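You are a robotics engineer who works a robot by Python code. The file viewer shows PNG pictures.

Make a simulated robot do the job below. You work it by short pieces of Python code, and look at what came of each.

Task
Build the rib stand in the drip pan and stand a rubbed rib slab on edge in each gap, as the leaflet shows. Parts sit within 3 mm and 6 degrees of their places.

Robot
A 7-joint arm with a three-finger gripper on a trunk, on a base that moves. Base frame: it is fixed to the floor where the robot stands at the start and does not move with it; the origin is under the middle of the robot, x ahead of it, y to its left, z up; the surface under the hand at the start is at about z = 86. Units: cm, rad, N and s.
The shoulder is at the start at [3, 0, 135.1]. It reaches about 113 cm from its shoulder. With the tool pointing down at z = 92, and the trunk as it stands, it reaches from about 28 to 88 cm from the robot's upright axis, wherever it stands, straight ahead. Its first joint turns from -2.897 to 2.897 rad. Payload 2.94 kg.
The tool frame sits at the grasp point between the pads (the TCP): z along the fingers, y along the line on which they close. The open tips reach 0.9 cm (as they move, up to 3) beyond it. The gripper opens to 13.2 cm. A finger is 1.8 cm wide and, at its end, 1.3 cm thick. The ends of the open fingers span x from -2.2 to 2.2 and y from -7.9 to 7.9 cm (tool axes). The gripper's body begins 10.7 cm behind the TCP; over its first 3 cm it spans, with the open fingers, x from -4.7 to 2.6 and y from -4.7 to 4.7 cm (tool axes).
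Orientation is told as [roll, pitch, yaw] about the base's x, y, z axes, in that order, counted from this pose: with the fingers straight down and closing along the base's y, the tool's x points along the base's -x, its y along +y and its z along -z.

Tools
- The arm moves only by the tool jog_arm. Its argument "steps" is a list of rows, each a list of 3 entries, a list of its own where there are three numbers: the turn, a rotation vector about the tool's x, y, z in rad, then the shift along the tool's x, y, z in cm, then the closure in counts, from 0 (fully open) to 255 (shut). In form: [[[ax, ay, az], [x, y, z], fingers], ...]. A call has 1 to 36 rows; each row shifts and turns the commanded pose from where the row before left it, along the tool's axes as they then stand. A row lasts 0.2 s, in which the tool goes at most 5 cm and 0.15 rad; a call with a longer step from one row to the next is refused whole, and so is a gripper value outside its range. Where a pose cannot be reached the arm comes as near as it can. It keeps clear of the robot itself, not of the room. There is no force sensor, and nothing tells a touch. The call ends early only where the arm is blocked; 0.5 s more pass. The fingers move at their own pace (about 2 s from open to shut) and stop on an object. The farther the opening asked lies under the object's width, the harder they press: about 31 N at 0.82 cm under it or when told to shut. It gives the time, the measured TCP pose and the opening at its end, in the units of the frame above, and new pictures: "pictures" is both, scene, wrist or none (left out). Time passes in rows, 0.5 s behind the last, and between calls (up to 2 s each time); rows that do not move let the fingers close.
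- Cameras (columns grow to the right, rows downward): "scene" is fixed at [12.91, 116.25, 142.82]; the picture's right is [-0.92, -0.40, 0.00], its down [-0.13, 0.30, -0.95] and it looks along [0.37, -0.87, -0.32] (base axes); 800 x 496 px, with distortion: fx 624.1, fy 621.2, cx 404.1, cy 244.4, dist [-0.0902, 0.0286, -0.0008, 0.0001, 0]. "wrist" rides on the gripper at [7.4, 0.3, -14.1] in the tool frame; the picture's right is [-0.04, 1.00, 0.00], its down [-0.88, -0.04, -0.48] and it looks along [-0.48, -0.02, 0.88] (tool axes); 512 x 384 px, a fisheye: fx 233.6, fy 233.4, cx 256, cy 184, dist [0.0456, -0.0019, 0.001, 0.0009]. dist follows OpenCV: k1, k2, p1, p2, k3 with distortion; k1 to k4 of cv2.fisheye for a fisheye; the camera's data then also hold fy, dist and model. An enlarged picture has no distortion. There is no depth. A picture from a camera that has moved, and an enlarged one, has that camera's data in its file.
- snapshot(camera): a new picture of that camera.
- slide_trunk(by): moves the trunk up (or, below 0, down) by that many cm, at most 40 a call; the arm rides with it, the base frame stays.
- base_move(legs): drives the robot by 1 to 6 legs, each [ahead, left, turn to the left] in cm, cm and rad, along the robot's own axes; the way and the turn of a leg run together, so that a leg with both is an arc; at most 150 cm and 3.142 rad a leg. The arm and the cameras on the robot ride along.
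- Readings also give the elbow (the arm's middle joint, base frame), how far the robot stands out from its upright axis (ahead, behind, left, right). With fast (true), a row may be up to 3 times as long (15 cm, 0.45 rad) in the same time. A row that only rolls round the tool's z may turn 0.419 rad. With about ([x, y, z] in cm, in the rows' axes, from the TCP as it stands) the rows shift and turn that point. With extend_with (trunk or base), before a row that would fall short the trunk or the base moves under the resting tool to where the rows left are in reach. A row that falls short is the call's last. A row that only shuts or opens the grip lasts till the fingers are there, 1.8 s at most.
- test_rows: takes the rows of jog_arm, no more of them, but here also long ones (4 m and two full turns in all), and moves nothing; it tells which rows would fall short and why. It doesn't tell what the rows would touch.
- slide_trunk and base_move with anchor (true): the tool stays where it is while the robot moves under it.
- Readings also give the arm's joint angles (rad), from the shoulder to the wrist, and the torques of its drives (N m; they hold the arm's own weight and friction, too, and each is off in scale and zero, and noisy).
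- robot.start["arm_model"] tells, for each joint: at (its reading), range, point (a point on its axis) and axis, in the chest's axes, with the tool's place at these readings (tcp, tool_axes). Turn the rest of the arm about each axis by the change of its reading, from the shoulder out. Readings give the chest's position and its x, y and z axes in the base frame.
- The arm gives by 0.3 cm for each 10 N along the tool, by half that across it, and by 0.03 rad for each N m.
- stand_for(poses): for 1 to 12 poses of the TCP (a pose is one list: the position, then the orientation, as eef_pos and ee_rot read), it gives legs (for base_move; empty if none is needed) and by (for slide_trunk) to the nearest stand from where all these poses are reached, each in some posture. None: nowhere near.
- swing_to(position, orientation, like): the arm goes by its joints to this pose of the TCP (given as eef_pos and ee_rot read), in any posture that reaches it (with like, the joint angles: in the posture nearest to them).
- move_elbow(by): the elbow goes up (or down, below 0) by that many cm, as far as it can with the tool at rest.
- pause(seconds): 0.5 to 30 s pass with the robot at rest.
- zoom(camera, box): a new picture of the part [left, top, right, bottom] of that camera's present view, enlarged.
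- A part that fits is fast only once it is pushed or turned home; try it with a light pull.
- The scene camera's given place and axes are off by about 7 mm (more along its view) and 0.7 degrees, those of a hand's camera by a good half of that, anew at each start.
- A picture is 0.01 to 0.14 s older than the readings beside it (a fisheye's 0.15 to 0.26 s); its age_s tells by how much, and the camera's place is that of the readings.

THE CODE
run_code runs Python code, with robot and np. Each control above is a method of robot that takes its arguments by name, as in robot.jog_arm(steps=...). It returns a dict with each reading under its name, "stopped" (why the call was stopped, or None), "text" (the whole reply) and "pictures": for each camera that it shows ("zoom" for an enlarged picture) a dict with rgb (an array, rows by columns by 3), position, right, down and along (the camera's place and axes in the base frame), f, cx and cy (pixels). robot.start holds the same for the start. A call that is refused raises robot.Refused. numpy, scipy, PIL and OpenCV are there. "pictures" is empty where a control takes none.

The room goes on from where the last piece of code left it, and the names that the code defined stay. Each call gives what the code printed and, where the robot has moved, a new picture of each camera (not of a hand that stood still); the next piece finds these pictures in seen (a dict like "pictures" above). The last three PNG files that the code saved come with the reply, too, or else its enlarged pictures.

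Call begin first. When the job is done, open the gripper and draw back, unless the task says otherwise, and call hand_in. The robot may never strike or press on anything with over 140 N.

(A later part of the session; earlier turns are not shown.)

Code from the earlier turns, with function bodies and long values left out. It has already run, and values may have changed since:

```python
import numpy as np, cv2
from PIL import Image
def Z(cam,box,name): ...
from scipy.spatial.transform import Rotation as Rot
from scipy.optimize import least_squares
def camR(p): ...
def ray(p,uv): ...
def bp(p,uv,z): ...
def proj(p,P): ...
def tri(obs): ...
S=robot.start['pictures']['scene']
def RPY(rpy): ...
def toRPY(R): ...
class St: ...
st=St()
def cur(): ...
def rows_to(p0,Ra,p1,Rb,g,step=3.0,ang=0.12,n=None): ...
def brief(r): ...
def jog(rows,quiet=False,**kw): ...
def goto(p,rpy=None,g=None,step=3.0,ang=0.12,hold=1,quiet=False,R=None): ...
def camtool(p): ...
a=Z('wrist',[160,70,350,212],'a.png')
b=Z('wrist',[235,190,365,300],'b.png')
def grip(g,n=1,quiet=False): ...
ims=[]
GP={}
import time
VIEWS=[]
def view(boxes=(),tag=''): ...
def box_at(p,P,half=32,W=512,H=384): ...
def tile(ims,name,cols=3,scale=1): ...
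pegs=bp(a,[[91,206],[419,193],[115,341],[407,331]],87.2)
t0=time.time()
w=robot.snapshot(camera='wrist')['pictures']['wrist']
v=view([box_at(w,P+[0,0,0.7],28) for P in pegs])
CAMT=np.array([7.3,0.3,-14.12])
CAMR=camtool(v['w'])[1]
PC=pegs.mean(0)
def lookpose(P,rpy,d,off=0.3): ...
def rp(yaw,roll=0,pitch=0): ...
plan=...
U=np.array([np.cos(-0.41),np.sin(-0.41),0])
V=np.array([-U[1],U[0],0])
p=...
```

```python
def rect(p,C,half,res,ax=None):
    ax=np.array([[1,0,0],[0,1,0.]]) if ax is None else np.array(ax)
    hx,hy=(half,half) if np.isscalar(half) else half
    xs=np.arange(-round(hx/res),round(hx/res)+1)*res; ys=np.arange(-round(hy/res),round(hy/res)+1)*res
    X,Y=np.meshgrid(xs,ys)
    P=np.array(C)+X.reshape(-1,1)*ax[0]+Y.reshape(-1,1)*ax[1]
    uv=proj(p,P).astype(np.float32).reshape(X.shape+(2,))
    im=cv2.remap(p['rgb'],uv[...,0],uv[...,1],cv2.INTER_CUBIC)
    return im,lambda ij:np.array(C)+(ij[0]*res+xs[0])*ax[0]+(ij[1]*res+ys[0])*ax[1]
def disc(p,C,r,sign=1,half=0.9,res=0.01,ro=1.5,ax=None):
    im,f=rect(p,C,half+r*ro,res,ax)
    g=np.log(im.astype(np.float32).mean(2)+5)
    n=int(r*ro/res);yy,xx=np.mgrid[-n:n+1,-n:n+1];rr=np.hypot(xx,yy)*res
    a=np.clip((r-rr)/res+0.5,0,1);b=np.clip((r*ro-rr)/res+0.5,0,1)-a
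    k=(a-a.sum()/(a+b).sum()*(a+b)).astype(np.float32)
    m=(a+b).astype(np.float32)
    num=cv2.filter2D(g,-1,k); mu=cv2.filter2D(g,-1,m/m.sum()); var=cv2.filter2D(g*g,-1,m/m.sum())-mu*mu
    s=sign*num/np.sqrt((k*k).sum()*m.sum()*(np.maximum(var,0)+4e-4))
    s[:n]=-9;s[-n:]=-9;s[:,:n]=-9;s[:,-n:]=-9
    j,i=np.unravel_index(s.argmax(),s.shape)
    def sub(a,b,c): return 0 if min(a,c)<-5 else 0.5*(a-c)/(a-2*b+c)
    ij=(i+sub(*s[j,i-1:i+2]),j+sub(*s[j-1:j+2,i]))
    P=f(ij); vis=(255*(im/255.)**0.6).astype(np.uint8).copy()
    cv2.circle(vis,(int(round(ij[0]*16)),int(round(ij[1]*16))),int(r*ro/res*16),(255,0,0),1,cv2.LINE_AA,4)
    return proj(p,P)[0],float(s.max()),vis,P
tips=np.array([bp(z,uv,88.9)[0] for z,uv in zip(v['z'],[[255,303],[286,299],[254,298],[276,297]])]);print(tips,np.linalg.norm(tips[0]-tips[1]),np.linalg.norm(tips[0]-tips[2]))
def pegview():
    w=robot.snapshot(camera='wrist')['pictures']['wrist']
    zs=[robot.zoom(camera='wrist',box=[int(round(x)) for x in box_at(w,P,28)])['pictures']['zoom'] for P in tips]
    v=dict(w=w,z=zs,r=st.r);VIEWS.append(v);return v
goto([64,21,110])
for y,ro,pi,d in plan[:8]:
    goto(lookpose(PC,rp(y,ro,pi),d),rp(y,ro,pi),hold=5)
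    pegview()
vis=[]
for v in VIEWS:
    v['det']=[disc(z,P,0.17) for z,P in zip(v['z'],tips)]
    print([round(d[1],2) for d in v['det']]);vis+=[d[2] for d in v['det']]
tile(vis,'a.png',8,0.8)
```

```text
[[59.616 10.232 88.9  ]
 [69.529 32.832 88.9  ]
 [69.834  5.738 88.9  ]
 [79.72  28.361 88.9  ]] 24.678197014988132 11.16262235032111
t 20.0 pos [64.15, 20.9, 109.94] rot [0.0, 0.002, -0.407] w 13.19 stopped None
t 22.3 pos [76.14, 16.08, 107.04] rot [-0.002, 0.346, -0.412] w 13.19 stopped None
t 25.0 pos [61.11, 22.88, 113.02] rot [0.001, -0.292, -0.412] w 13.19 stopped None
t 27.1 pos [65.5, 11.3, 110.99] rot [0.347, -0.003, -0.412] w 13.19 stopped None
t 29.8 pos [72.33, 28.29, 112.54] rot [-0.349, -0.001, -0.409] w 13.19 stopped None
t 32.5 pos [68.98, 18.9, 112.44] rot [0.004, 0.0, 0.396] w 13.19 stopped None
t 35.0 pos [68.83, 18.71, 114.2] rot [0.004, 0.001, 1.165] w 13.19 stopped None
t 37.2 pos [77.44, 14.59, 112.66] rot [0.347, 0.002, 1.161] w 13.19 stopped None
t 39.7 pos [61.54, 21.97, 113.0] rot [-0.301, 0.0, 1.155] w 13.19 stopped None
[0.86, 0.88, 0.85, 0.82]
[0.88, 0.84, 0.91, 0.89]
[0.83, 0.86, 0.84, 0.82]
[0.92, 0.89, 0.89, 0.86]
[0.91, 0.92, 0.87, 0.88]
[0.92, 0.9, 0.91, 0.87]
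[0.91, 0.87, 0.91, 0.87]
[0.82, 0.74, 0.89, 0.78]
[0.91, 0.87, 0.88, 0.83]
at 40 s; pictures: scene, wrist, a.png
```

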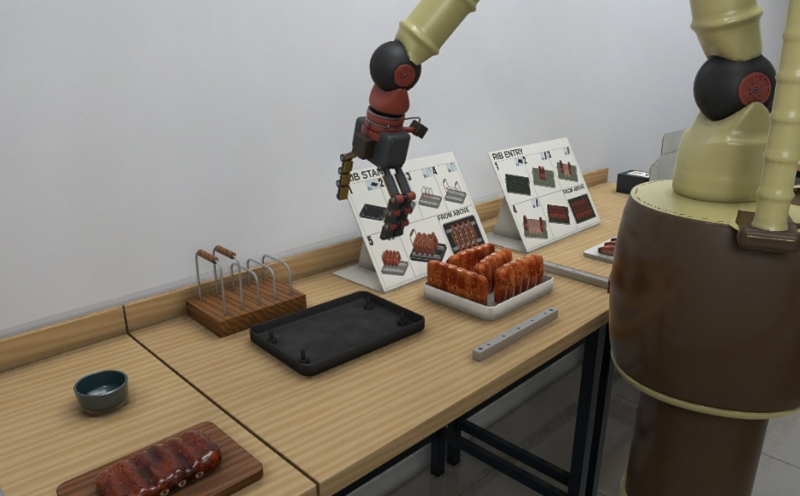

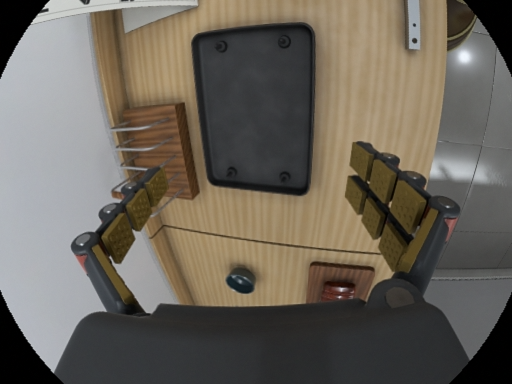

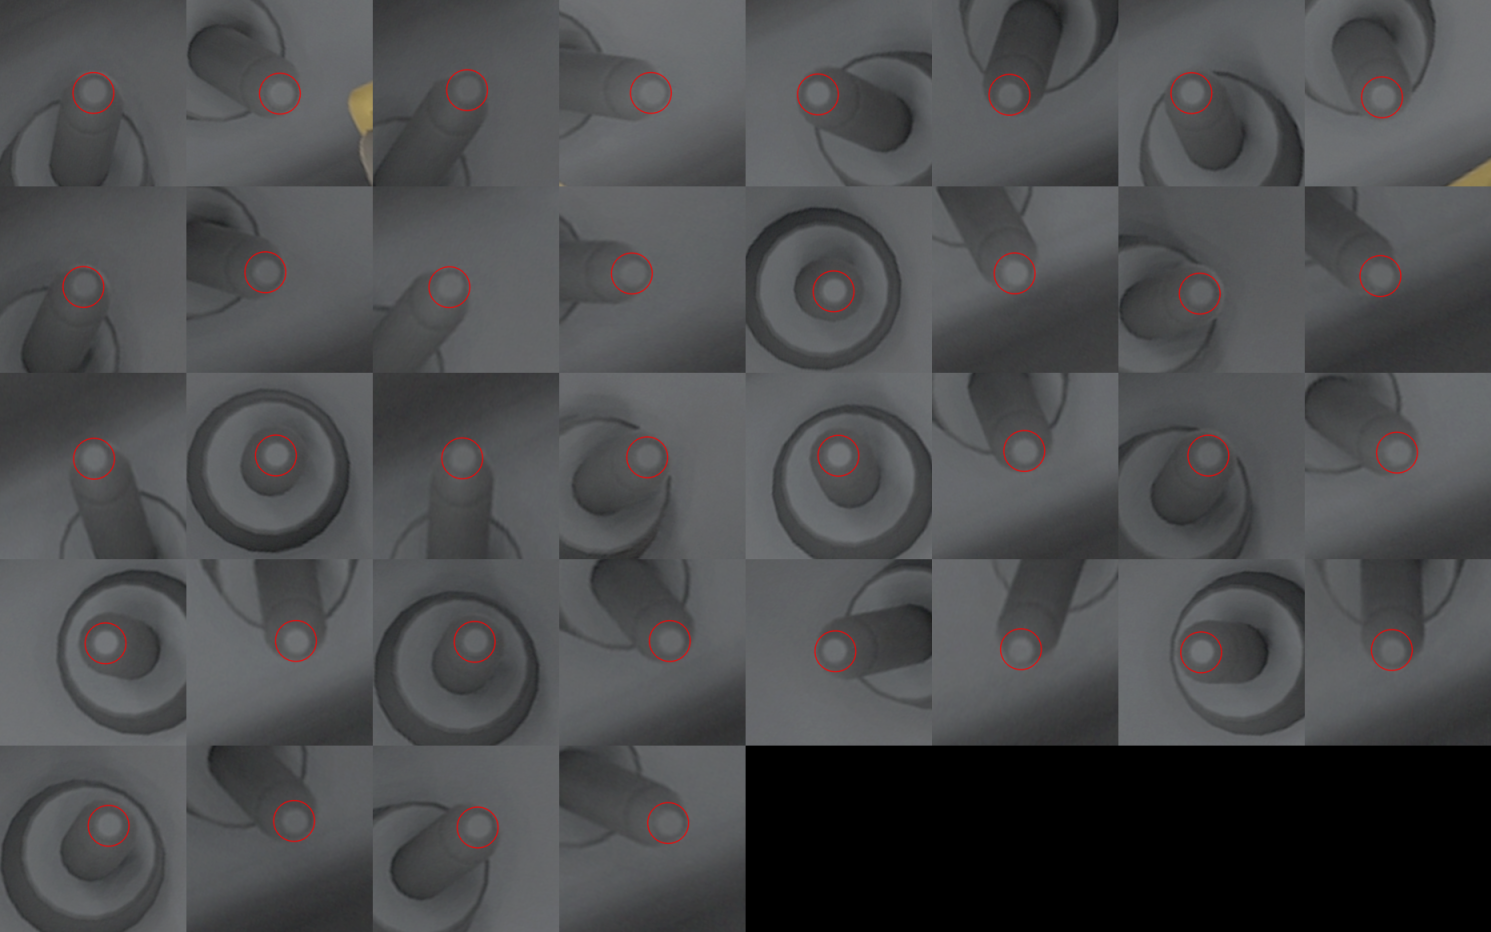

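```python
for y,ro,pi,d in plan[8:]:
    goto(lookpose(PC,rp(y,ro,pi),d),rp(y,ro,pi),hold=5)
    pegview()
for v in VIEWS:
    v['det']=[disc(z,P,0.16) for z,P in zip(v['z'],tips)]
print([min(round(d[1],2) for d in v['det']) for v in VIEWS])
def ortho(M):
    u,s,vt=np.linalg.svd(M);return u@vt
# nominal mount from readings
ct=[];cr=[]
for v in VIEWS:
    p0=np.array(v['r']['eef_pos']);Ra=RPY(v['r']['ee_rot'])
    ct.append(Ra.T@(v['w']['position']-p0));cr.append(Ra.T@camR(v['w']))
ct=np.array(ct);print('mount',ct.mean(0),ct.std(0))
NT=ct.mean(0);NR=ortho(np.mean(cr,0));print(NR,np.std([Rot.from_matrix(NR.T@c).as_rotvec() for c in cr],0))
def pin(z,Rc,tc,P):
    c=(np.atleast_2d(P)-tc)@Rc
    return c[:,:2]/c[:,2:]*z['f']+[z['cx'],z['cy']]
def res(x,rep=False):
    Pp=x[:12].reshape(4,3);mt=x[12:15];mR=NR@Rot.from_rotvec(x[15:18]).as_matrix()
    out=[];px=[]
    for k,v in enumerate(VIEWS):
        d=x[18+6*k:24+6*k]
        p0=np.array(v['r']['eef_pos']);Ra=RPY(v['r']['ee_rot'])
        p=p0+d[:3];R=Rot.from_rotvec(d[3:]).as_matrix()@Ra
        out+=[d[:3]/0.07,d[3:]/0.002]
        out+=[(p+R@NT-v['w']['position'])/0.07,Rot.from_matrix(R@NR@ortho(camR(v['w'])).T).as_rotvec()/0.002]
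        for z,dd,P in zip(v['z'],v['det'],Pp):
            e=pin(z,R@mR,p+R@mt,P)[0]-dd[0];out.append(e/0.4);px.append(e)
    out+=[(mt-NT)/0.4,x[15:18]/0.007]
    if rep: return np.array(px)
    return np.concatenate(out)
x0=np.r_[tips.ravel(),NT,0,0,0,np.zeros(6*len(VIEWS))]
so=least_squares(res,x0);x=so.x
cov=np.linalg.inv(so.jac.T@so.jac);sd=np.sqrt(np.diag(cov))
Pp=x[:12].reshape(4,3);print(Pp,sd[:3]);print('mt',x[12:15],sd[12:15],'mr',x[15:18],sd[15:18])
print('px rms',res(x,True).std(),'cost',2*so.cost,len(so.fun)-len(x))
print(x[18:].reshape(-1,6))
for i,j in [(0,1),(2,3),(0,2),(1,3),(0,3),(1,2)]:print(i,j,np.linalg.norm(Pp[i]-Pp[j]))
```

```text
t 41.9 pos [72.72, 26.78, 113.04] rot [0.001, 0.348, 1.166] w 13.19 stopped None
t 44.4 pos [65.43, 11.1, 116.77] rot [-0.004, -0.25, 1.161] w 13.19 stopped None
t 47.1 pos [69.91, 18.47, 114.26] rot [-0.004, 0.0, 1.998] w 13.19 stopped None
t 49.4 pos [67.33, 19.95, 114.21] rot [0.005, 0.096, 2.7] w 13.19 stopped None
t 50.9 pos [67.97, 19.94, 113.78] rot [0.026, 0.074, -2.926] w 13.19 stopped None
t 51.8 pos [67.89, 19.79, 113.74] rot [0.034, 0.075, -2.927] w 13.19 stopped None
t 52.1 pos [67.99, 19.89, 113.77] rot [0.034, 0.073, -2.927] w 13.19 stopped None
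[0.87, 0.9, 0.87, 0.88, 0.88, 0.9, 0.9, 0.81, 0.87, 0.9, 0.84, 0.9, 0.91, 0.85, 0.91, 0.9]
mount [  7.38    0.254 -14.043] [0.123 0.122 0.08 ]
[[-0.044 -0.879 -0.475]
 [ 0.999 -0.038 -0.021]
 [-0.    -0.475  0.88 ]] [0.001 0.001 0.001]
[[59.795 10.375 89.223]
 [69.523 32.671 89.254]
 [69.844  5.987 89.237]
 [79.572 28.284 89.251]] [0.042 0.042 0.067]
mt [  7.055   0.099 -13.923] [0.04  0.03  0.161] mr [0.002 0.005 0.003] [0.001 0.001 0.002]
px rms 0.2918909966483769 cost 949.3065640367489 212
[[-0.035 -0.192  0.056  0.    -0.     0.003]
 [ 0.068 -0.002 -0.008  0.001  0.001  0.001]
 [ 0.13   0.026  0.021  0.     0.     0.   ]
 [ 0.019  0.15  -0.031  0.001  0.001  0.003]
 [ 0.079  0.03  -0.01  -0.     0.003  0.003]
 [ 0.019  0.083 -0.028  0.001  0.     0.003]
 [ 0.075 -0.036 -0.009 -0.     0.     0.004]
 [ 0.041  0.025 -0.046  0.002 -0.001  0.002]
 [ 0.051 -0.121  0.039 -0.001 -0.002  0.003]
 [ 0.07   0.12  -0.029 -0.001 -0.001  0.001]
 [ 0.035 -0.137  0.128 -0.    -0.001  0.001]
 [-0.06  -0.086  0.025  0.     0.002  0.003]
 [ 0.116 -0.078  0.033 -0.001 -0.     0.002]
 [ 0.032 -0.001  0.033 -0.001  0.002 -0.036]
 [ 0.073  0.004 -0.156 -0.    -0.     0.003]
 [ 0.013 -0.039 -0.014  0.    -0.     0.003]]
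0 1 24.32563820119867
2 3 24.327054452023056
0 2 10.96612013252552
1 3 10.965530106169181
0 3 26.681479376815997
1 2 26.6859377636378
at 52 s; pictures: scene, wrist, 135_zoom.png, 136_zoom.png, 137_zoom.png
```

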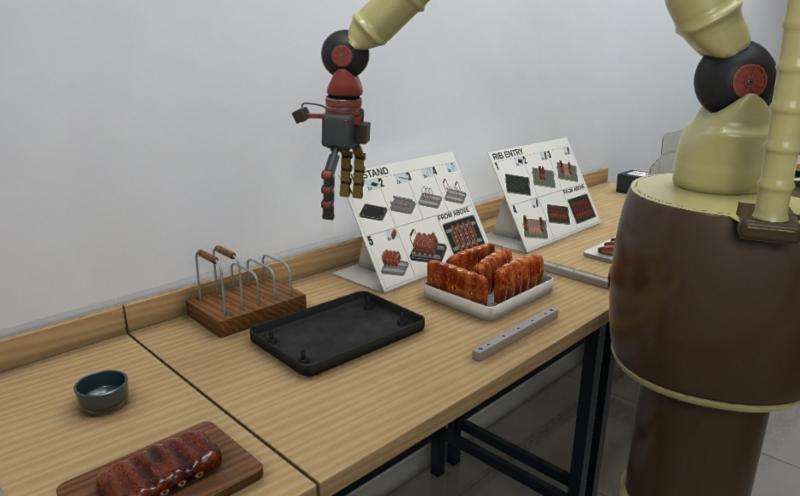

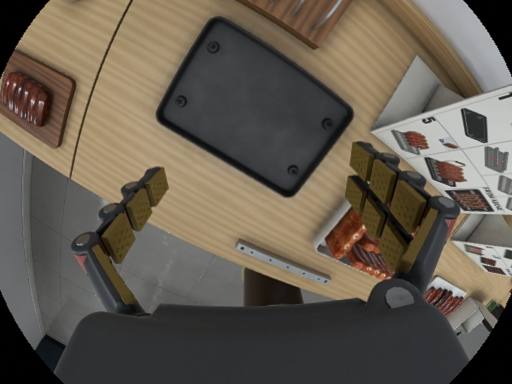

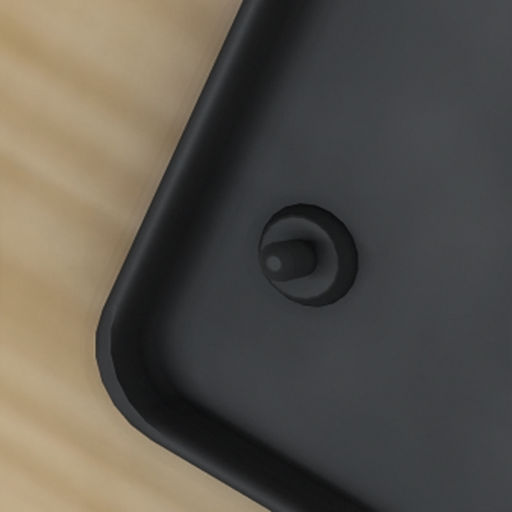

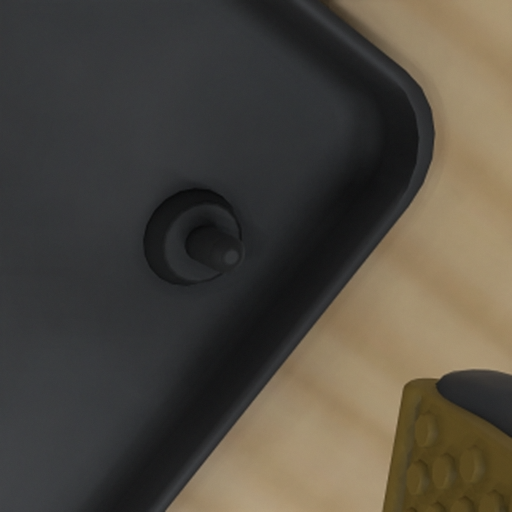

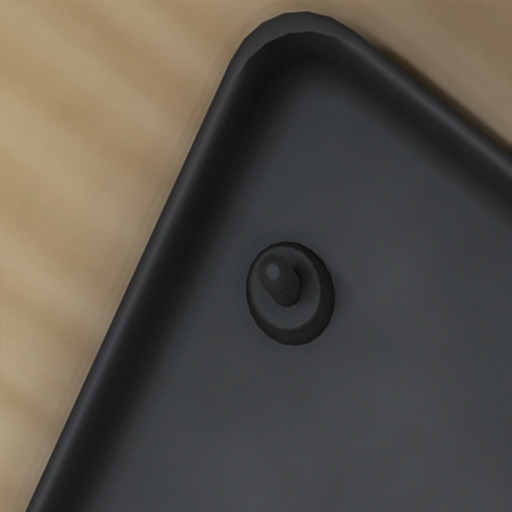

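```python
print(st.r['text'])
VIEWS=VIEWS[:13]+VIEWS[15:]
def jog(rows,quiet=False,**kw):
    for i in range(0,len(rows),36):
        r=robot.jog_arm(steps=rows[i:i+36],**kw); st.r=r
        first=r['text'].split('\n')[0]
        if r['stopped'] or not first.startswith('t:'):
            print('!!',r['stopped'],'|',first); break
    if not quiet: brief(r)
    return r
goto([68,19.5,114],[0,0,1.6]);goto([68,19.5,114],[0,0,-0.2])
for y,ro,pi,d in plan[12:]+[(-1.98,0.3,0,42),(-1.98,0,-0.3,46),(-0.41,0,0.5,33)]:
    p=lookpose(PC,rp(y,ro,pi),d);print(p@U,p@V,p[2])
    if p[2]<106: continue
    goto(p,rp(y,ro,pi),hold=5)
    pegview()
for v in VIEWS:
    v['det']=[disc(z,P,0.16) for z,P in zip(v['z'],Pp)]
print([min(round(d[1],2) for d in v['det']) for v in VIEWS])
ct=[];cr=[]
for v in VIEWS:
    p0=np.array(v['r']['eef_pos']);Ra=RPY(v['r']['ee_rot'])
    ct.append(Ra.T@(v['w']['position']-p0));cr.append(Ra.T@camR(v['w']))
ct=np.array(ct);print('mount',ct.mean(0),ct.std(0))
NT=ct.mean(0);NR=ortho(np.mean(cr,0));print(NR,np.std([Rot.from_matrix(NR.T@c).as_rotvec() for c in cr],0))
x0=np.r_[Pp.ravel(),NT,0,0,0,np.zeros(6*len(VIEWS))]
so=least_squares(res,x0);x=so.x
cov=np.linalg.inv(so.jac.T@so.jac);sd=np.sqrt(np.diag(cov))
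Pp=x[:12].reshape(4,3);print(Pp,sd[:3]);print('mt',x[12:15],sd[12:15],'mr',x[15:18]*1000,sd[15:18]*1000)
print('px rms',res(x,True).std(),'cost',2*so.cost,len(so.fun)-len(x))
print(x[18:].reshape(-1,6)*[1,1,1,1000,1000,1000])
for i,j in [(0,1),(2,3),(0,2),(1,3),(0,3),(1,2)]:print(i,j,np.linalg.norm(Pp[i]-Pp[j]))
tile([VIEWS[-1]['w']],'a.png')
```

```text
t: 52.1
eef_pos: [67.99, 19.89, 113.77]
ee_rot: [0.034, 0.073, -2.927]
grip_width: 13.19
joint angles: [-0.312, 0.532, 0.429, 1.358, -0.061, 0.747, -3.0]
joint torques: [0.38, -42.38, -16.12, -12.4, -0.39, -0.38, -0.17]
elbow: [33.59, 9.91, 165.81]
out of reach, approached as far as the arm can: row 1 (row 1: joint 7 at its end (1 is at the shoulder); short by 0.8 cm and 0.105 rad)
joints allow a turn about the tool's z of: [5.934, 0.0]
trunk travel left (down, up): [-42.9, 11.1]
robot x, y, heading: [0.26, 0.13, 0.003]
stands out: [76.1, 27.0, 28.8, 27.0]
chest position: [0.84, 0.34, 137.18]
chest axes: [[1.0, 0.0, -0.0057], [0.0, 1.0, -0.0026], [0.0057, 0.0026, 1.0]]
t 55.6 pos [67.78, 19.5, 113.78] rot [0.004, 0.001, 1.602] w 13.19 stopped None
t 59.2 pos [68.11, 19.42, 114.06] rot [0.004, -0.003, -0.195] w 13.19 stopped None
55.59410379468318 45.5969689354567 112.32115462386207
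t 62.1 pos [69.16, 19.63, 112.21] rot [0.001, 0.001, -1.203] w 13.19 stopped None
55.92333243279082 46.09948619151355 114.28321235505518
t 64.6 pos [69.66, 20.08, 114.52] rot [0.002, -0.002, -1.981] w 13.19 stopped None
55.92973533135637 38.05894648703407 113.3177712223007
t 66.5 pos [66.47, 12.47, 113.11] rot [0.003, 0.304, -1.984] w 13.19 stopped None
47.91824704250738 46.093111526174354 113.0831844337746
t 68.5 pos [62.06, 23.17, 113.48] rot [0.293, -0.003, -1.971] w 13.19 stopped None
55.947142411041746 55.96526179234613 116.34952836079674
t 70.7 pos [73.82, 29.13, 116.15] rot [0.0, -0.298, -1.981] w 13.19 stopped None
65.44593236386562 45.23440164616328 102.78065450089939
[0.87, 0.89, 0.86, 0.88, 0.88, 0.9, 0.89, 0.8, 0.86, 0.9, 0.84, 0.9, 0.91, 0.9, 0.88, 0.9, 0.91, 0.89, 0.85]
mount [  7.391   0.289 -14.032] [0.127 0.126 0.083]
[[-0.043 -0.879 -0.475]
 [ 0.999 -0.038 -0.02 ]
 [-0.    -0.475  0.88 ]] [0.001 0.001 0.001]
[[59.762 10.357 89.24 ]
 [69.522 32.667 89.241]
 [69.82   5.954 89.243]
 [79.581 28.263 89.239]] [0.04  0.039 0.06 ]
mt [  7.06    0.107 -13.976] [0.037 0.027 0.153] mr [3.365 5.337 1.042] [0.56  1.029 1.714]
px rms 0.15366348029491264 cost 160.20044503978994 254
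[[-0.046 -0.235  0.046  0.067 -0.318  1.08 ]
 [ 0.067 -0.047 -0.026 -0.227  1.024 -1.647]
 [ 0.13  -0.016  0.026  0.554 -0.074 -1.888]
 [ 0.012  0.118 -0.046  0.416  1.482  0.484]
 [ 0.09  -0.017  0.003 -0.309  1.934  0.315]
 [ 0.037  0.056 -0.034  1.332 -0.036  0.178]
 [ 0.097 -0.036 -0.013 -0.22   0.631  1.074]
 [ 0.063  0.024 -0.054  1.084 -0.32  -0.441]
 [ 0.071 -0.121  0.042 -0.288 -1.632  1.198]
 [ 0.101  0.109 -0.04  -1.203 -1.402 -1.379]
 [ 0.049 -0.134  0.137  0.142 -0.481 -1.645]
 [-0.051 -0.066  0.024 -0.241  2.642  0.147]
 [ 0.104 -0.057  0.028 -1.014  0.539 -0.66 ]
 [-0.015 -0.031 -0.017 -0.11   0.527 -0.144]
 [ 0.096  0.063  0.119 -0.85   0.369  0.424]
 [ 0.095 -0.005 -0.088 -0.998  0.032  1.673]
 [ 0.009 -0.017  0.029  0.138  1.324  0.804]
 [ 0.174  0.118 -0.081  0.353 -0.987  0.398]
 [ 0.1   -0.004 -0.049  0.748 -0.36   0.981]]
0 1 24.351941520765557
2 3 24.35110829249483
0 2 10.979040666530643
1 3 10.980602605087379
0 3 26.710105419416642
1 2 26.71472877192568
at 71 s; pictures: scene, wrist, a.png
```

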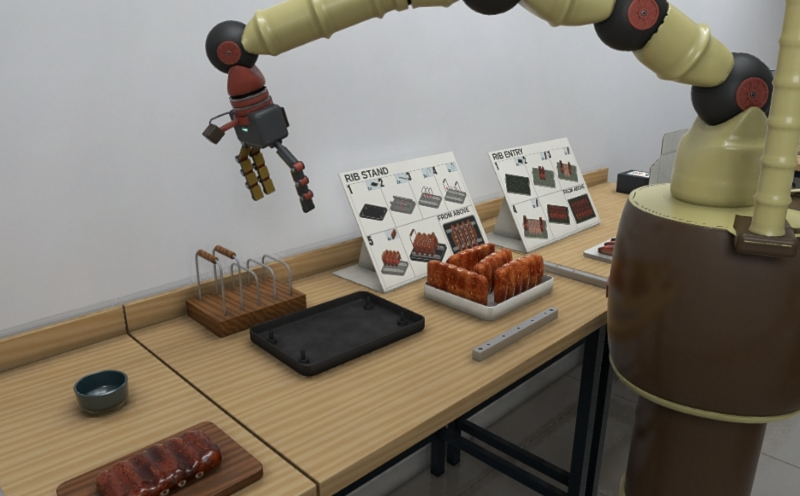

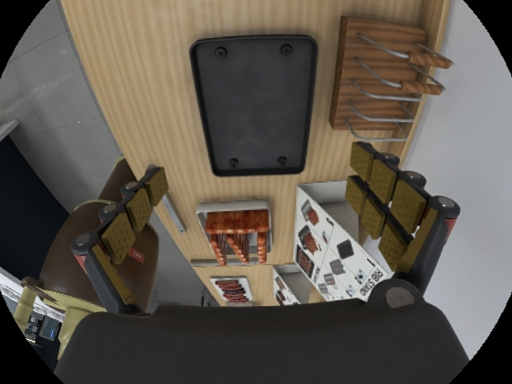

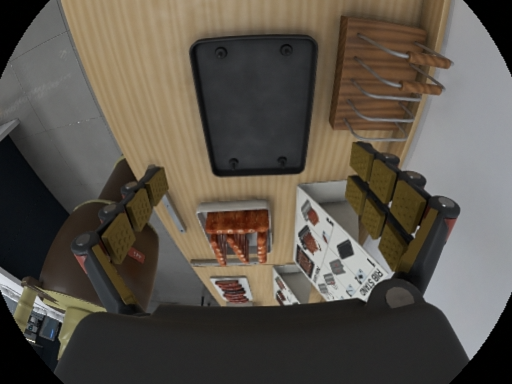

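```python
MT=x[12:15].copy();MR=NR@Rot.from_rotvec(x[15:18]).as_matrix()
PEG=Pp.copy();PC=PEG.mean(0)
V=(PEG[1]-PEG[0]+PEG[3]-PEG[2]);V[2]=0;V/=np.linalg.norm(V);U=np.array([V[1],-V[0],0]);EZ=np.array([0,0,1.])
YAWU=np.arctan2(U[1],U[0]);print(PC,YAWU)
for k,v in enumerate(VIEWS):
    d=x[18+6*k:24+6*k];v['p']=np.array(v['r']['eef_pos'])+d[:3];v['R']=Rot.from_rotvec(d[3:]).as_matrix()@RPY(v['r']['ee_rot'])
KN=('t:','eef_pos','ee_rot','grip_width','joint angles','joint torques','elbow','joints allow','trunk travel','robot x','stands out','chest')
def jog(rows,quiet=False,**kw):
    for i in range(0,len(rows),36):
        r=robot.jog_arm(steps=rows[i:i+36],**kw); st.r=r
        odd=[l for l in r['text'].split('\n') if l and not l.startswith(KN)]
        if r['stopped'] or odd:
            print('!!',r['stopped'],'|',odd); brief(r); raise RuntimeError('move fell short')
    if not quiet: brief(r)
    return r
def toolpose(w,r=None):
    r=r or st.r
    p1=np.array(r['eef_pos']);R1=RPY(r['ee_rot'])
    R2=ortho(camR(w))@NR.T;R=ortho(R1+R2);p2=w['position']-R@NT
    return (p1+p2)/2,R
def setcam(pic,p,R):
    q=dict(pic);Rc=R@MR;q['position']=p+R@MT;q['right'],q['down'],q['along']=Rc.T;return q
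def snap():
    w=robot.snapshot(camera='wrist')['pictures']['wrist']
    p,R=toolpose(w);q=setcam(w,p,R);q['tp']=p;q['tR']=R;return q
def wz(w,P=None,half=28,box=None):
    b=box if box is not None else box_at(w,P,half)
    z=robot.zoom(camera='wrist',box=[int(round(t)) for t in b])['pictures']['zoom']
    q=setcam(z,w['tp'],w['tR']);q['tp']=w['tp'];q['tR']=w['tR'];return q
def gam(p,g=0.6): return (255*((p['rgb'] if isinstance(p,dict) else p)/255.)**g).astype(np.uint8)
goto([66,22,114],[0,0,-1.2]);goto([55,15,114],[0,0,0.2])
RL1=np.array([35.98,5.9,87.6])
goto([41,10,107],[0,0,1.19],hold=5)
w=snap();print(w['tp']);tile([w],'a.png',scale=2)
```

```text
[69.671 19.31  89.241] -0.41242713584263235
t 73.6 pos [65.8, 21.97, 114.02] rot [0.002, -0.006, -1.204] w 13.19 stopped None
t 76.7 pos [55.17, 15.04, 113.99] rot [0.008, 0.0, 0.202] w 13.19 stopped None
t 80.1 pos [40.97, 9.66, 106.84] rot [-0.003, 0.004, 1.186] w 13.19 stopped None
[ 41.068   9.727 106.797]
at 80 s; pictures: scene, wrist, a.png
```

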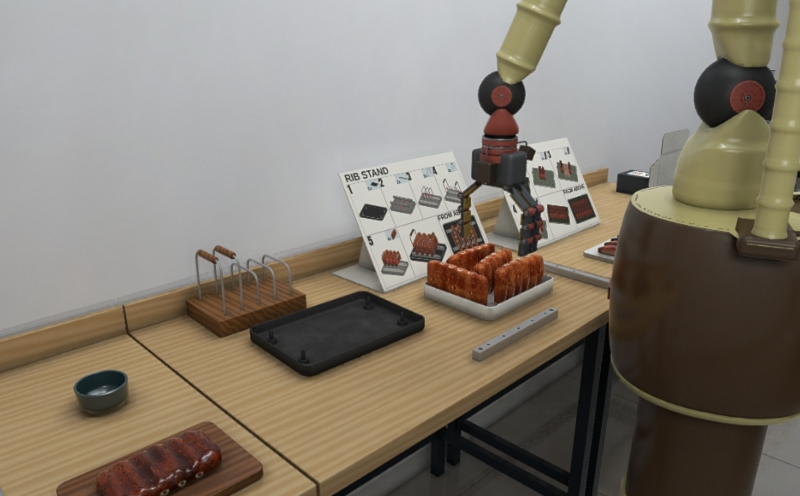

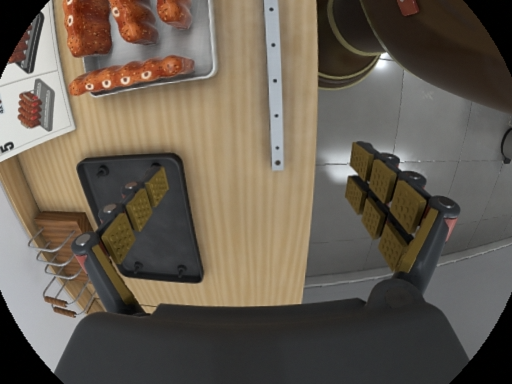

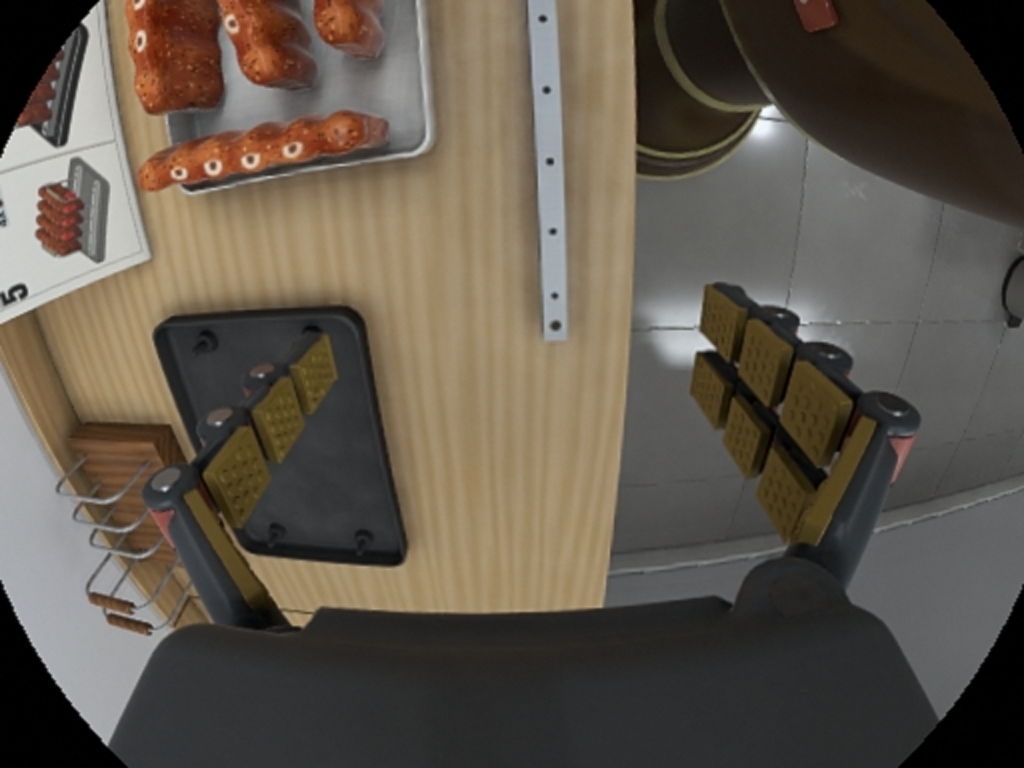

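```python
w1=w; zA=wz(w1,box=[250,120,310,180])
goto([34,0,105],[0,0,1.19],hold=5)
w2=snap()
e1=np.array([31.5,-5.2,87.6]);e2=np.array([40.4,17.3,87.6])
z1=wz(w2,e1,40);z2=wz(w2,e2,28);z3=wz(w2,(e1+e2)/2,70)
tile([zA,z1,z2,z3],'a.png',2)
```

```text
t 82.2 pos [34.25, 0.05, 105.24] rot [0.001, -0.001, 1.197] w 13.19 stopped None
at 82 s; pictures: scene, wrist, a.png
```

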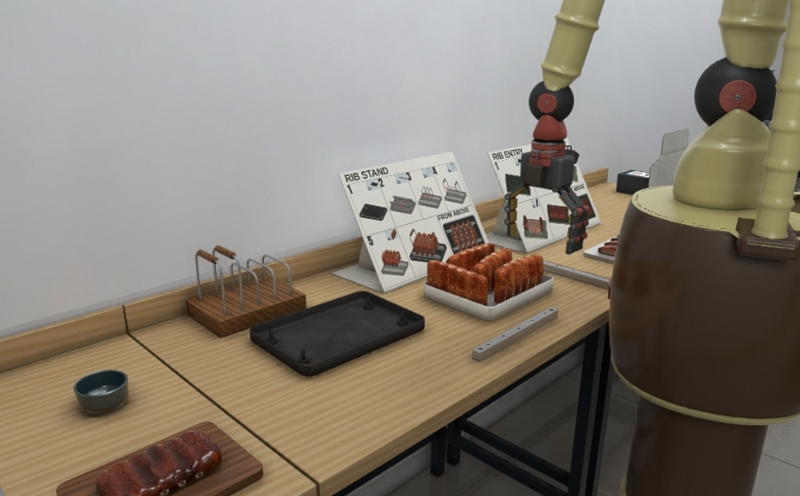

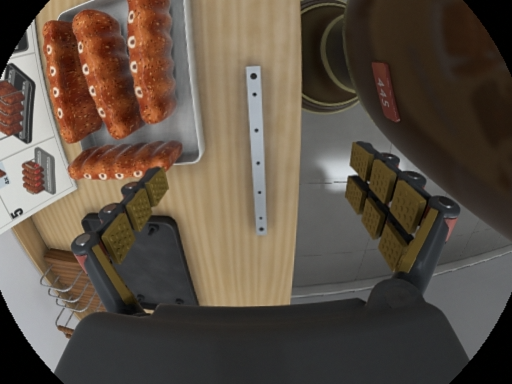

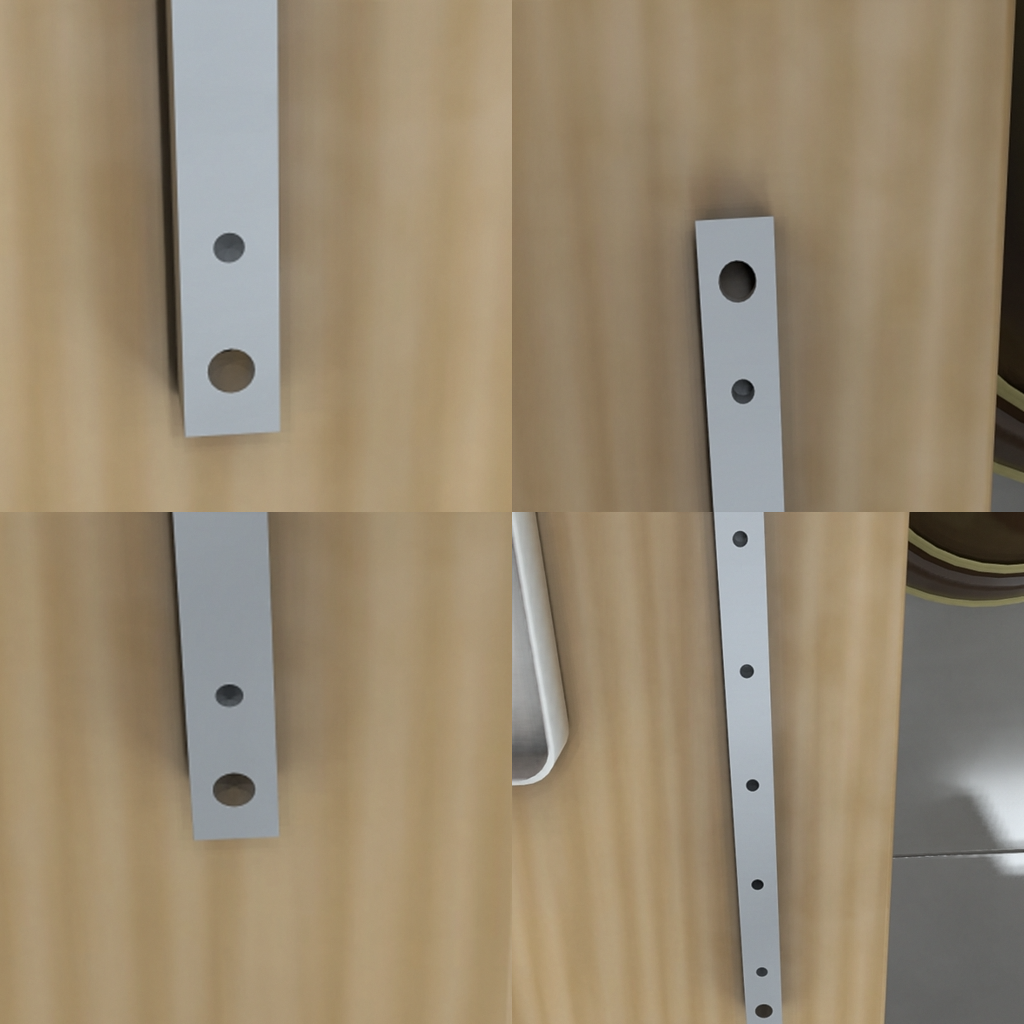

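```python
LR=24.35
def blob(p,C,r,half=0.9,res=0.01,ax=None):
    # dark hole on a light face: centre and radius by edge fit
    uv,s,vis,P=disc(p,C,r,sign=-1,half=half,res=res,ro=1.45,ax=ax)
    im,f=rect(p,P,r*1.6,res/2,ax);g=cv2.GaussianBlur(im[...,2].astype(np.float32),(0,0),1.0)
    n=g.shape[0]//2;th=np.linspace(0,2*np.pi,48,endpoint=False);rr=np.arange(r*0.55,r*1.45,res/4)
    X=(n+np.outer(np.cos(th),rr)/(res/2)).astype(np.float32);Y=(n+np.outer(np.sin(th),rr)/(res/2)).astype(np.float32)
    pr=cv2.remap(g,X,Y,cv2.INTER_LINEAR);dg=np.gradient(cv2.GaussianBlur(pr,(9,1),2),axis=1)
    e=rr[dg.argmax(1)];A=np.c_[np.ones(48),np.cos(th),np.sin(th)]
    so=least_squares(lambda c:A@c-e,[r,0,0],loss='cauchy',f_scale=0.01).x
    P2=f((n+so[1]/(res/2),n+so[2]/(res/2)))
    return proj(p,P2)[0],so[0],s,vis,P2
h1=blob(z1,bp(z1,[225,281],87.6)[0],0.44);h2=blob(z2,bp(z2,[234,278],87.6)[0],0.44)
for zt in [87.4,87.6,87.8,88.0]:
    a_=bp(z1,h1[0],zt)[0];b_=bp(z2,h2[0],zt)[0];print(zt,np.linalg.norm(a_-b_))
hA=blob(zA,bp(zA,[231,371],87.6)[0],0.44)
print('tri',tri([(zA,hA[0]),(z2,h2[0])]),h1[1:3],h2[1:3])
d=ray(z1,h1[0])[0];o=z1['position'];L0=np.linalg.norm(bp(z1,h1[0],87.6)-bp(z2,h2[0],87.6))
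zt=o[2]-(o[2]-87.6)*LR/L0;print('zt',zt)
A1=bp(z1,h1[0],zt)[0];B1=bp(z2,h2[0],zt)[0];ax1=(B1-A1)/LR;M1=(A1+B1)/2;n1=np.cross(EZ,ax1)
print(A1,B1,M1,np.arctan2(ax1[1],ax1[0]))
for z_,uv in [(z1,[231,391]),(z3,[228,27]),(z3,[235,159]),(z3,[240,273]),(z3,[245,372]),(z2,[229,183])]:
    h=blob(z_,bp(z_,uv,zt)[0],0.29,half=0.4);print((h[4]-M1)@ax1,(h[4]-M1)@n1,h[1])
for z_,uv in [(z1,[184,221]),(z1,[261,217]),(z2,[194,328]),(z2,[279,325])]:
    P=bp(z_,uv,zt)[0];print((P-M1)@ax1,(P-M1)@n1)
def sz(P,half=34,hw=None):
    u,v=proj(SC,P)[0];hw=hw or half*1.6
    u=np.clip(u,hw,800-hw);v=np.clip(v,half,496-half)
    z=robot.zoom(camera='scene',box=[int(round(t)) for t in [u-hw,v-half,u+hw,v+half]])['pictures']['zoom']
    q=dict(z)
    for k in ('position','right','down','along'): q[k]=SC[k]
    return q
SC=dict(S)
sp=[sz((PEG[0]+PEG[2])/2,40),sz((PEG[1]+PEG[3])/2,40),sz(M1,40)]
tile([gam(s) for s in sp],'a.png',2)
for s,Ps in zip(sp,[PEG[[0,2]],PEG[[1,3]],[A1,B1]]): print(s['f'],proj(s,Ps))
```

```text
87.4 24.981938531622234
87.6 24.824816990591614
87.8 24.667695449560988
88.0 24.510573908530358
tri (array([40.818, 17.121, 88.405]), [np.float64(3.370773039869322), np.float64(3.0169334980032767)]) (np.float64(0.44490245547720386), 0.8589954972267151) (np.float64(0.4443299980466319), 0.9466333389282227)
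zt 88.20439451837996
[32.157 -5.438 88.204] [40.83  17.316 88.204] [36.493  5.939 88.204] 1.206626441952061
-9.780064687881127 -0.0004504453412516113 0.2786693004653168
-9.78990778222441 -0.0067749910947068155 0.277908851782905
-4.9052665515275695 -0.006644025528815149 0.2763141677945875
-0.016770857936393917 -0.006612018520259031 0.274067202428096
4.866865834627257 -0.010212665017647293 0.2730820364147923
9.7764134362983 0.0021440910134961563 0.277736392579966
-13.45441555611335 -0.8643602313058114
-13.445065968118111 0.8919792321833488
13.470073642423701 -0.8814604467379826
13.488913708956286 0.8982933640819606
3853.8 [[509.376 300.494]
 [296.572 203.359]]
3797.4 [[504.062 308.98 ]
 [305.738 185.415]]
3817.3 [[600.371 132.943]
 [161.681 377.175]]
at 82 s; pictures: a.png
```

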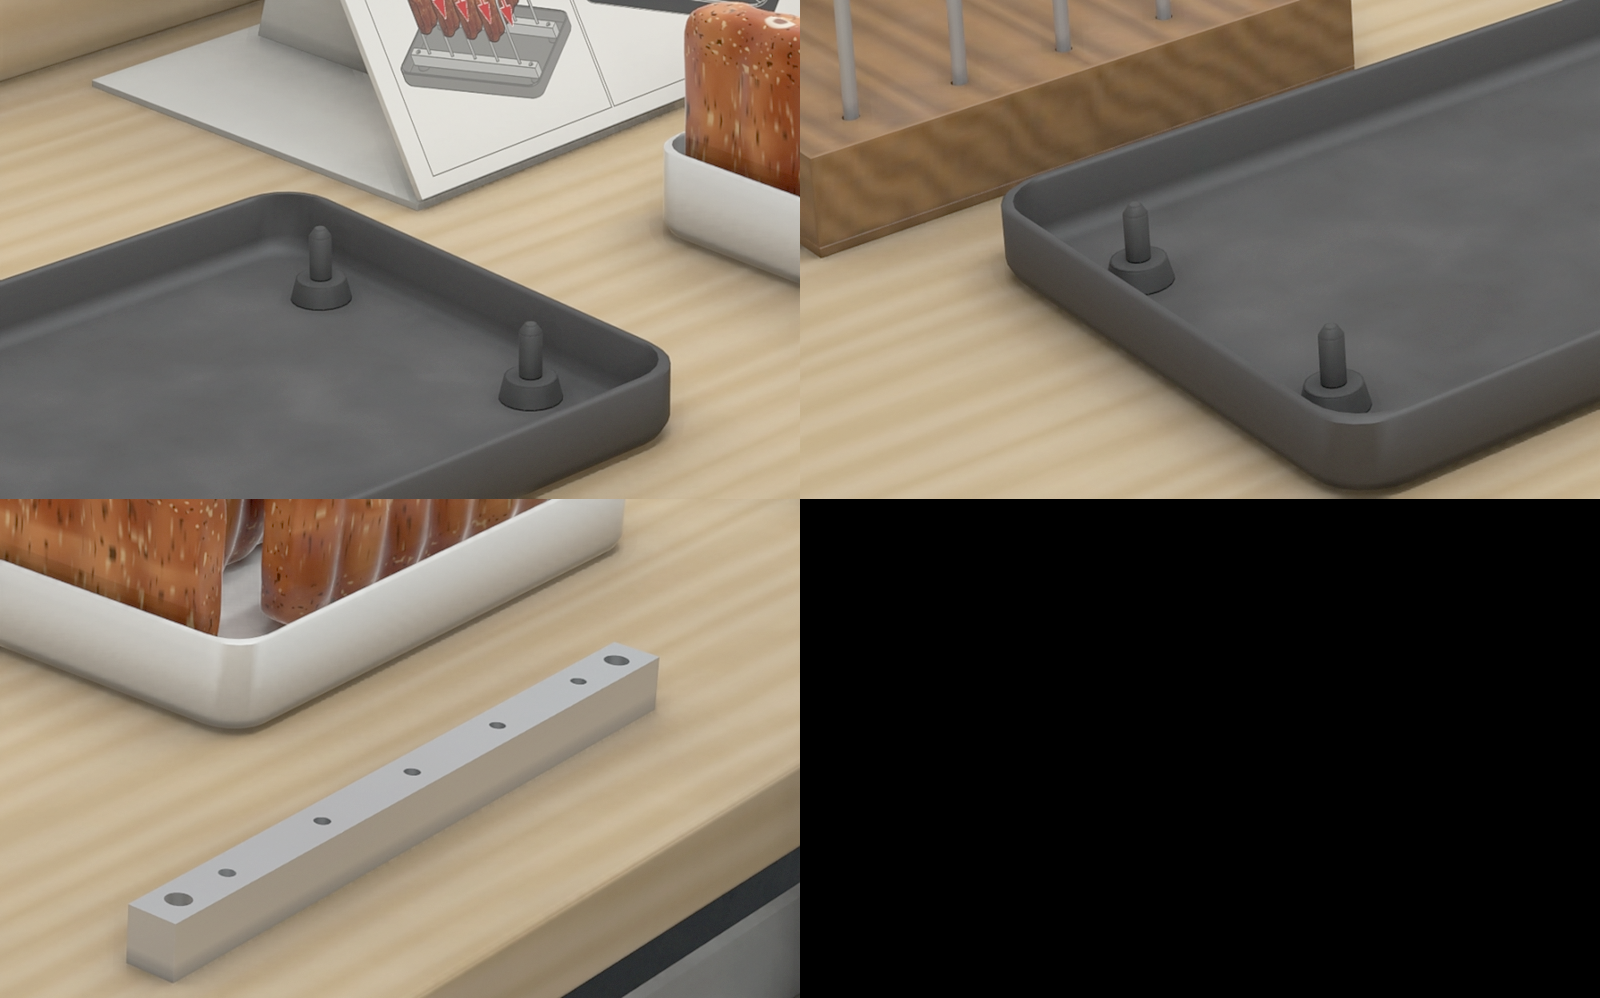

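```python
obs=[]
vis=[]
for s,uv,P in [(sp[0],[531,323],PEG[0]),(sp[0],[319,228],PEG[2]),(sp[1],[530,326],PEG[1]),(sp[1],[334,204],PEG[3])]:
    d=disc(s,bp(s,uv,P[2])[0],0.16,half=0.3);print(d[0],d[1]);vis.append(d[2]);obs.append((s,d[0],P,0.5))
for s,uv,P in [(sp[2],[616,161],A1),(sp[2],[178,400],B1)]:
    d=blob(s,bp(s,uv,P[2])[0],0.44,half=0.3);print(d[0],d[1:3]);vis.append(d[3]);obs.append((s,d[0],P,3))
def fitscene(obs):
    def f(x,rep=False):
        Rc=Rot.from_rotvec(x[3:]).as_matrix()@ortho(camR(S));t=S['position']+x[:3]
        e=[(pin(s,Rc,t,P)[0]-uv)/(1 if rep else sg) for s,uv,P,sg in obs]
        if rep: return np.array(e)
        return np.r_[np.concatenate(e),x[:3]/0.7,x[3:]/0.012]
    so=least_squares(f,np.zeros(6));print(so.x,f(so.x,True))
    Rc=Rot.from_rotvec(so.x[3:]).as_matrix()@ortho(camR(S))
    SC['position']=S['position']+so.x[:3];SC['right'],SC['down'],SC['along']=Rc.T
fitscene(obs)
def upd(s):
    for k in ('position','right','down','along'): s[k]=SC[k]
for s in sp: upd(s)
def zof(p,uv,xy):
    d=ray(p,uv)[0];o=p['position'];t=(np.array(xy[:2])-o[:2])@d[:2]/(d[:2]@d[:2]);P=o+t*d;return P[2],np.linalg.norm(P[:2]-np.array(xy[:2]))
c=bp(sp[2],[175,424],zt)[0];print('rail corner',c,zof(sp[2],[173,483],c))
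c=bp(sp[2],[659,158],zt)[0];print('rail corner',c,zof(sp[2],[656,208],c))
tile([cv2.resize(gam(sp[0])[290:430,460:600],None,fx=5,fy=5,interpolation=cv2.INTER_CUBIC),cv2.resize(gam(sp[2])[380:499,110:250],None,fx=5,fy=5,interpolation=cv2.INTER_CUBIC)],'a.png')
# peg shoulder height from wrist views
for zs in [86.4,86.6,86.8,87.0,87.2,87.3,87.4,87.5,87.6]:
    print(zs,proj(sp[0],[[*PEG[0][:2],zs]]))
```

```text
[530.31  323.245] 0.7896567583084106
[319.569 227.574] 0.7351242899894714
[531.17 331.72] 0.6503887176513672
[334.081 203.613] 0.7866295576095581
[616.226 160.979] (np.float64(0.41258440282179776), 0.9093937277793884)
[178.098 399.744] (np.float64(0.42129383986378366), 0.9405620098114014)
[ 0.022  0.782  1.009 -0.003  0.002  0.005] [[ 0.377  1.334]
 [-0.215 -1.532]
 [-0.163 -1.645]
 [ 0.006  1.734]
 [-1.094  0.018]
 [ 0.856  3.98 ]]
rail corner [40.57  18.568 88.204] (np.float64(86.21723978238035), np.float64(0.024715473813002643))
rail corner [30.818 -6.3   88.204] (np.float64(86.3106712356333), np.float64(0.05309991949686909))
86.4 [[530.498 401.966]]
86.6 [[530.512 396.552]]
86.8 [[530.525 391.132]]
87.0 [[530.538 385.707]]
87.2 [[530.551 380.276]]
87.3 [[530.558 377.559]]
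87.4 [[530.565 374.84 ]]
87.5 [[530.571 372.12 ]]
87.6 [[530.578 369.398]]
at 82 s; pictures: a.png
```

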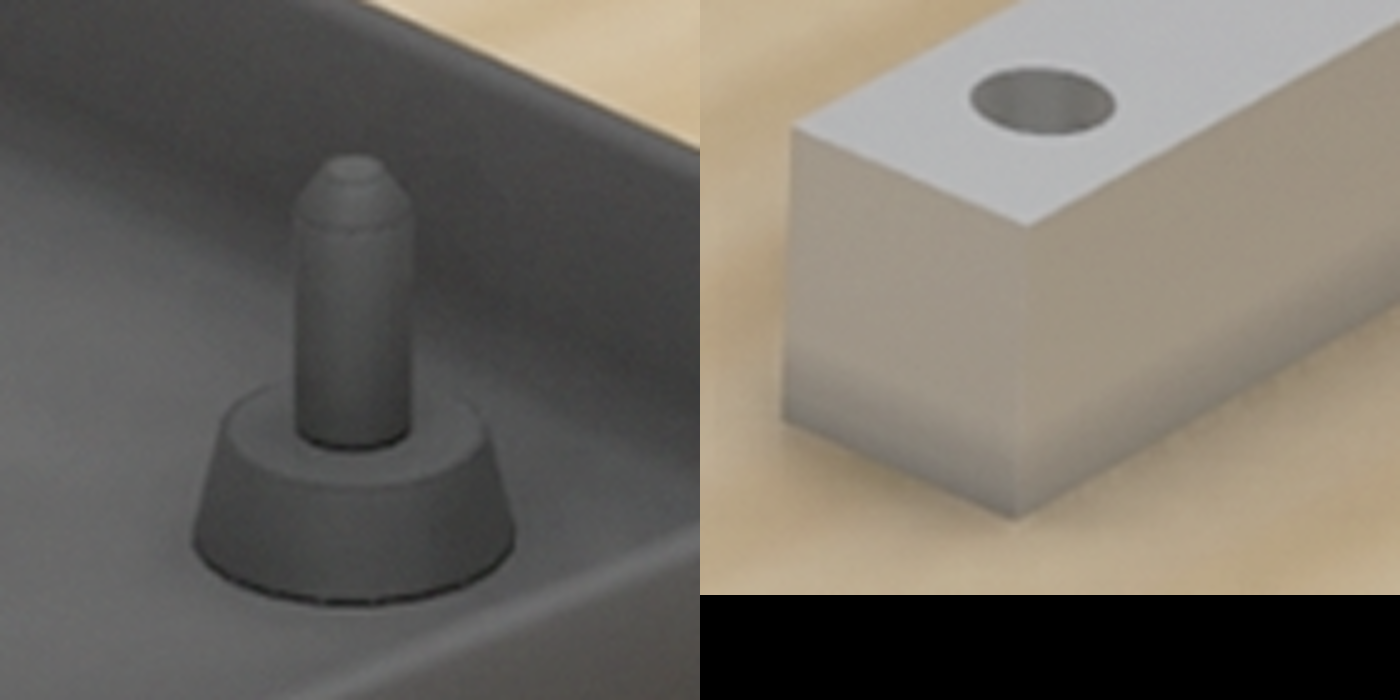

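```python
d=disc(sp[1],bp(sp[1],[530,326],PEG[1][2])[0],0.16,half=0.1);print(d[0],d[1])
obs[2]=(sp[1],d[0],PEG[1],0.5);fitscene(obs)
for s in sp: upd(s)
print(zof(sp[0],[530.8,376],PEG[0]),zof(sp[0],[530.8,397.5],PEG[0]))
print(bp(sp[2],[616.2,161],zt),A1,bp(sp[2],[178.1,399.7],zt),B1)
c=bp(sp[2],[175.8,425],zt)[0];print('rail corner',c,zof(sp[2],[173.2,484],c))
Y1=np.arctan2(ax1[1],ax1[0])
grip(160,1)
G1=M1-1.0*ax1
goto([G1[0],G1[1],95],[0,0,Y1],hold=5)
w=snap();print(w['tp'],toRPY(w['tR']))
print(proj(w,[A1,B1]))
tile([w,sz(G1+[0,0,3],45)],'a.png',2)
```

```text
[530.212 325.734] 0.6054112315177917
[-0.459  1.121  0.029 -0.009 -0.003  0.006] [[ 0.127  0.351]
 [-0.011 -0.285]
 [-0.006 -0.013]
 [-0.085  0.023]
 [-1.007 -1.708]
 [ 0.162 -1.298]]
(np.float64(87.32823692508808), np.float64(0.011429431487512009)) (np.float64(86.53882510634136), np.float64(0.01117834264028808))
[[32.098 -5.307 88.204]] [32.157 -5.438 88.204] [[40.811 17.394 88.204]] [40.83  17.316 88.204]
rail corner [40.407 18.944 88.204] (np.float64(86.23159996803554), np.float64(0.0002758579548833179))
t 83.8 pos [34.25, 0.07, 105.21] rot [-0.003, -0.002, 1.195] w 4.92 stopped None
t 85.7 pos [35.87, 5.19, 94.84] rot [0.001, 0.003, 1.205] w 4.92 stopped None
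[35.983  5.225 94.889] [0.001 0.003 1.205]
[[248.103  18.61 ]
 [259.394 249.641]]
at 86 s; pictures: scene, wrist, a.png
```

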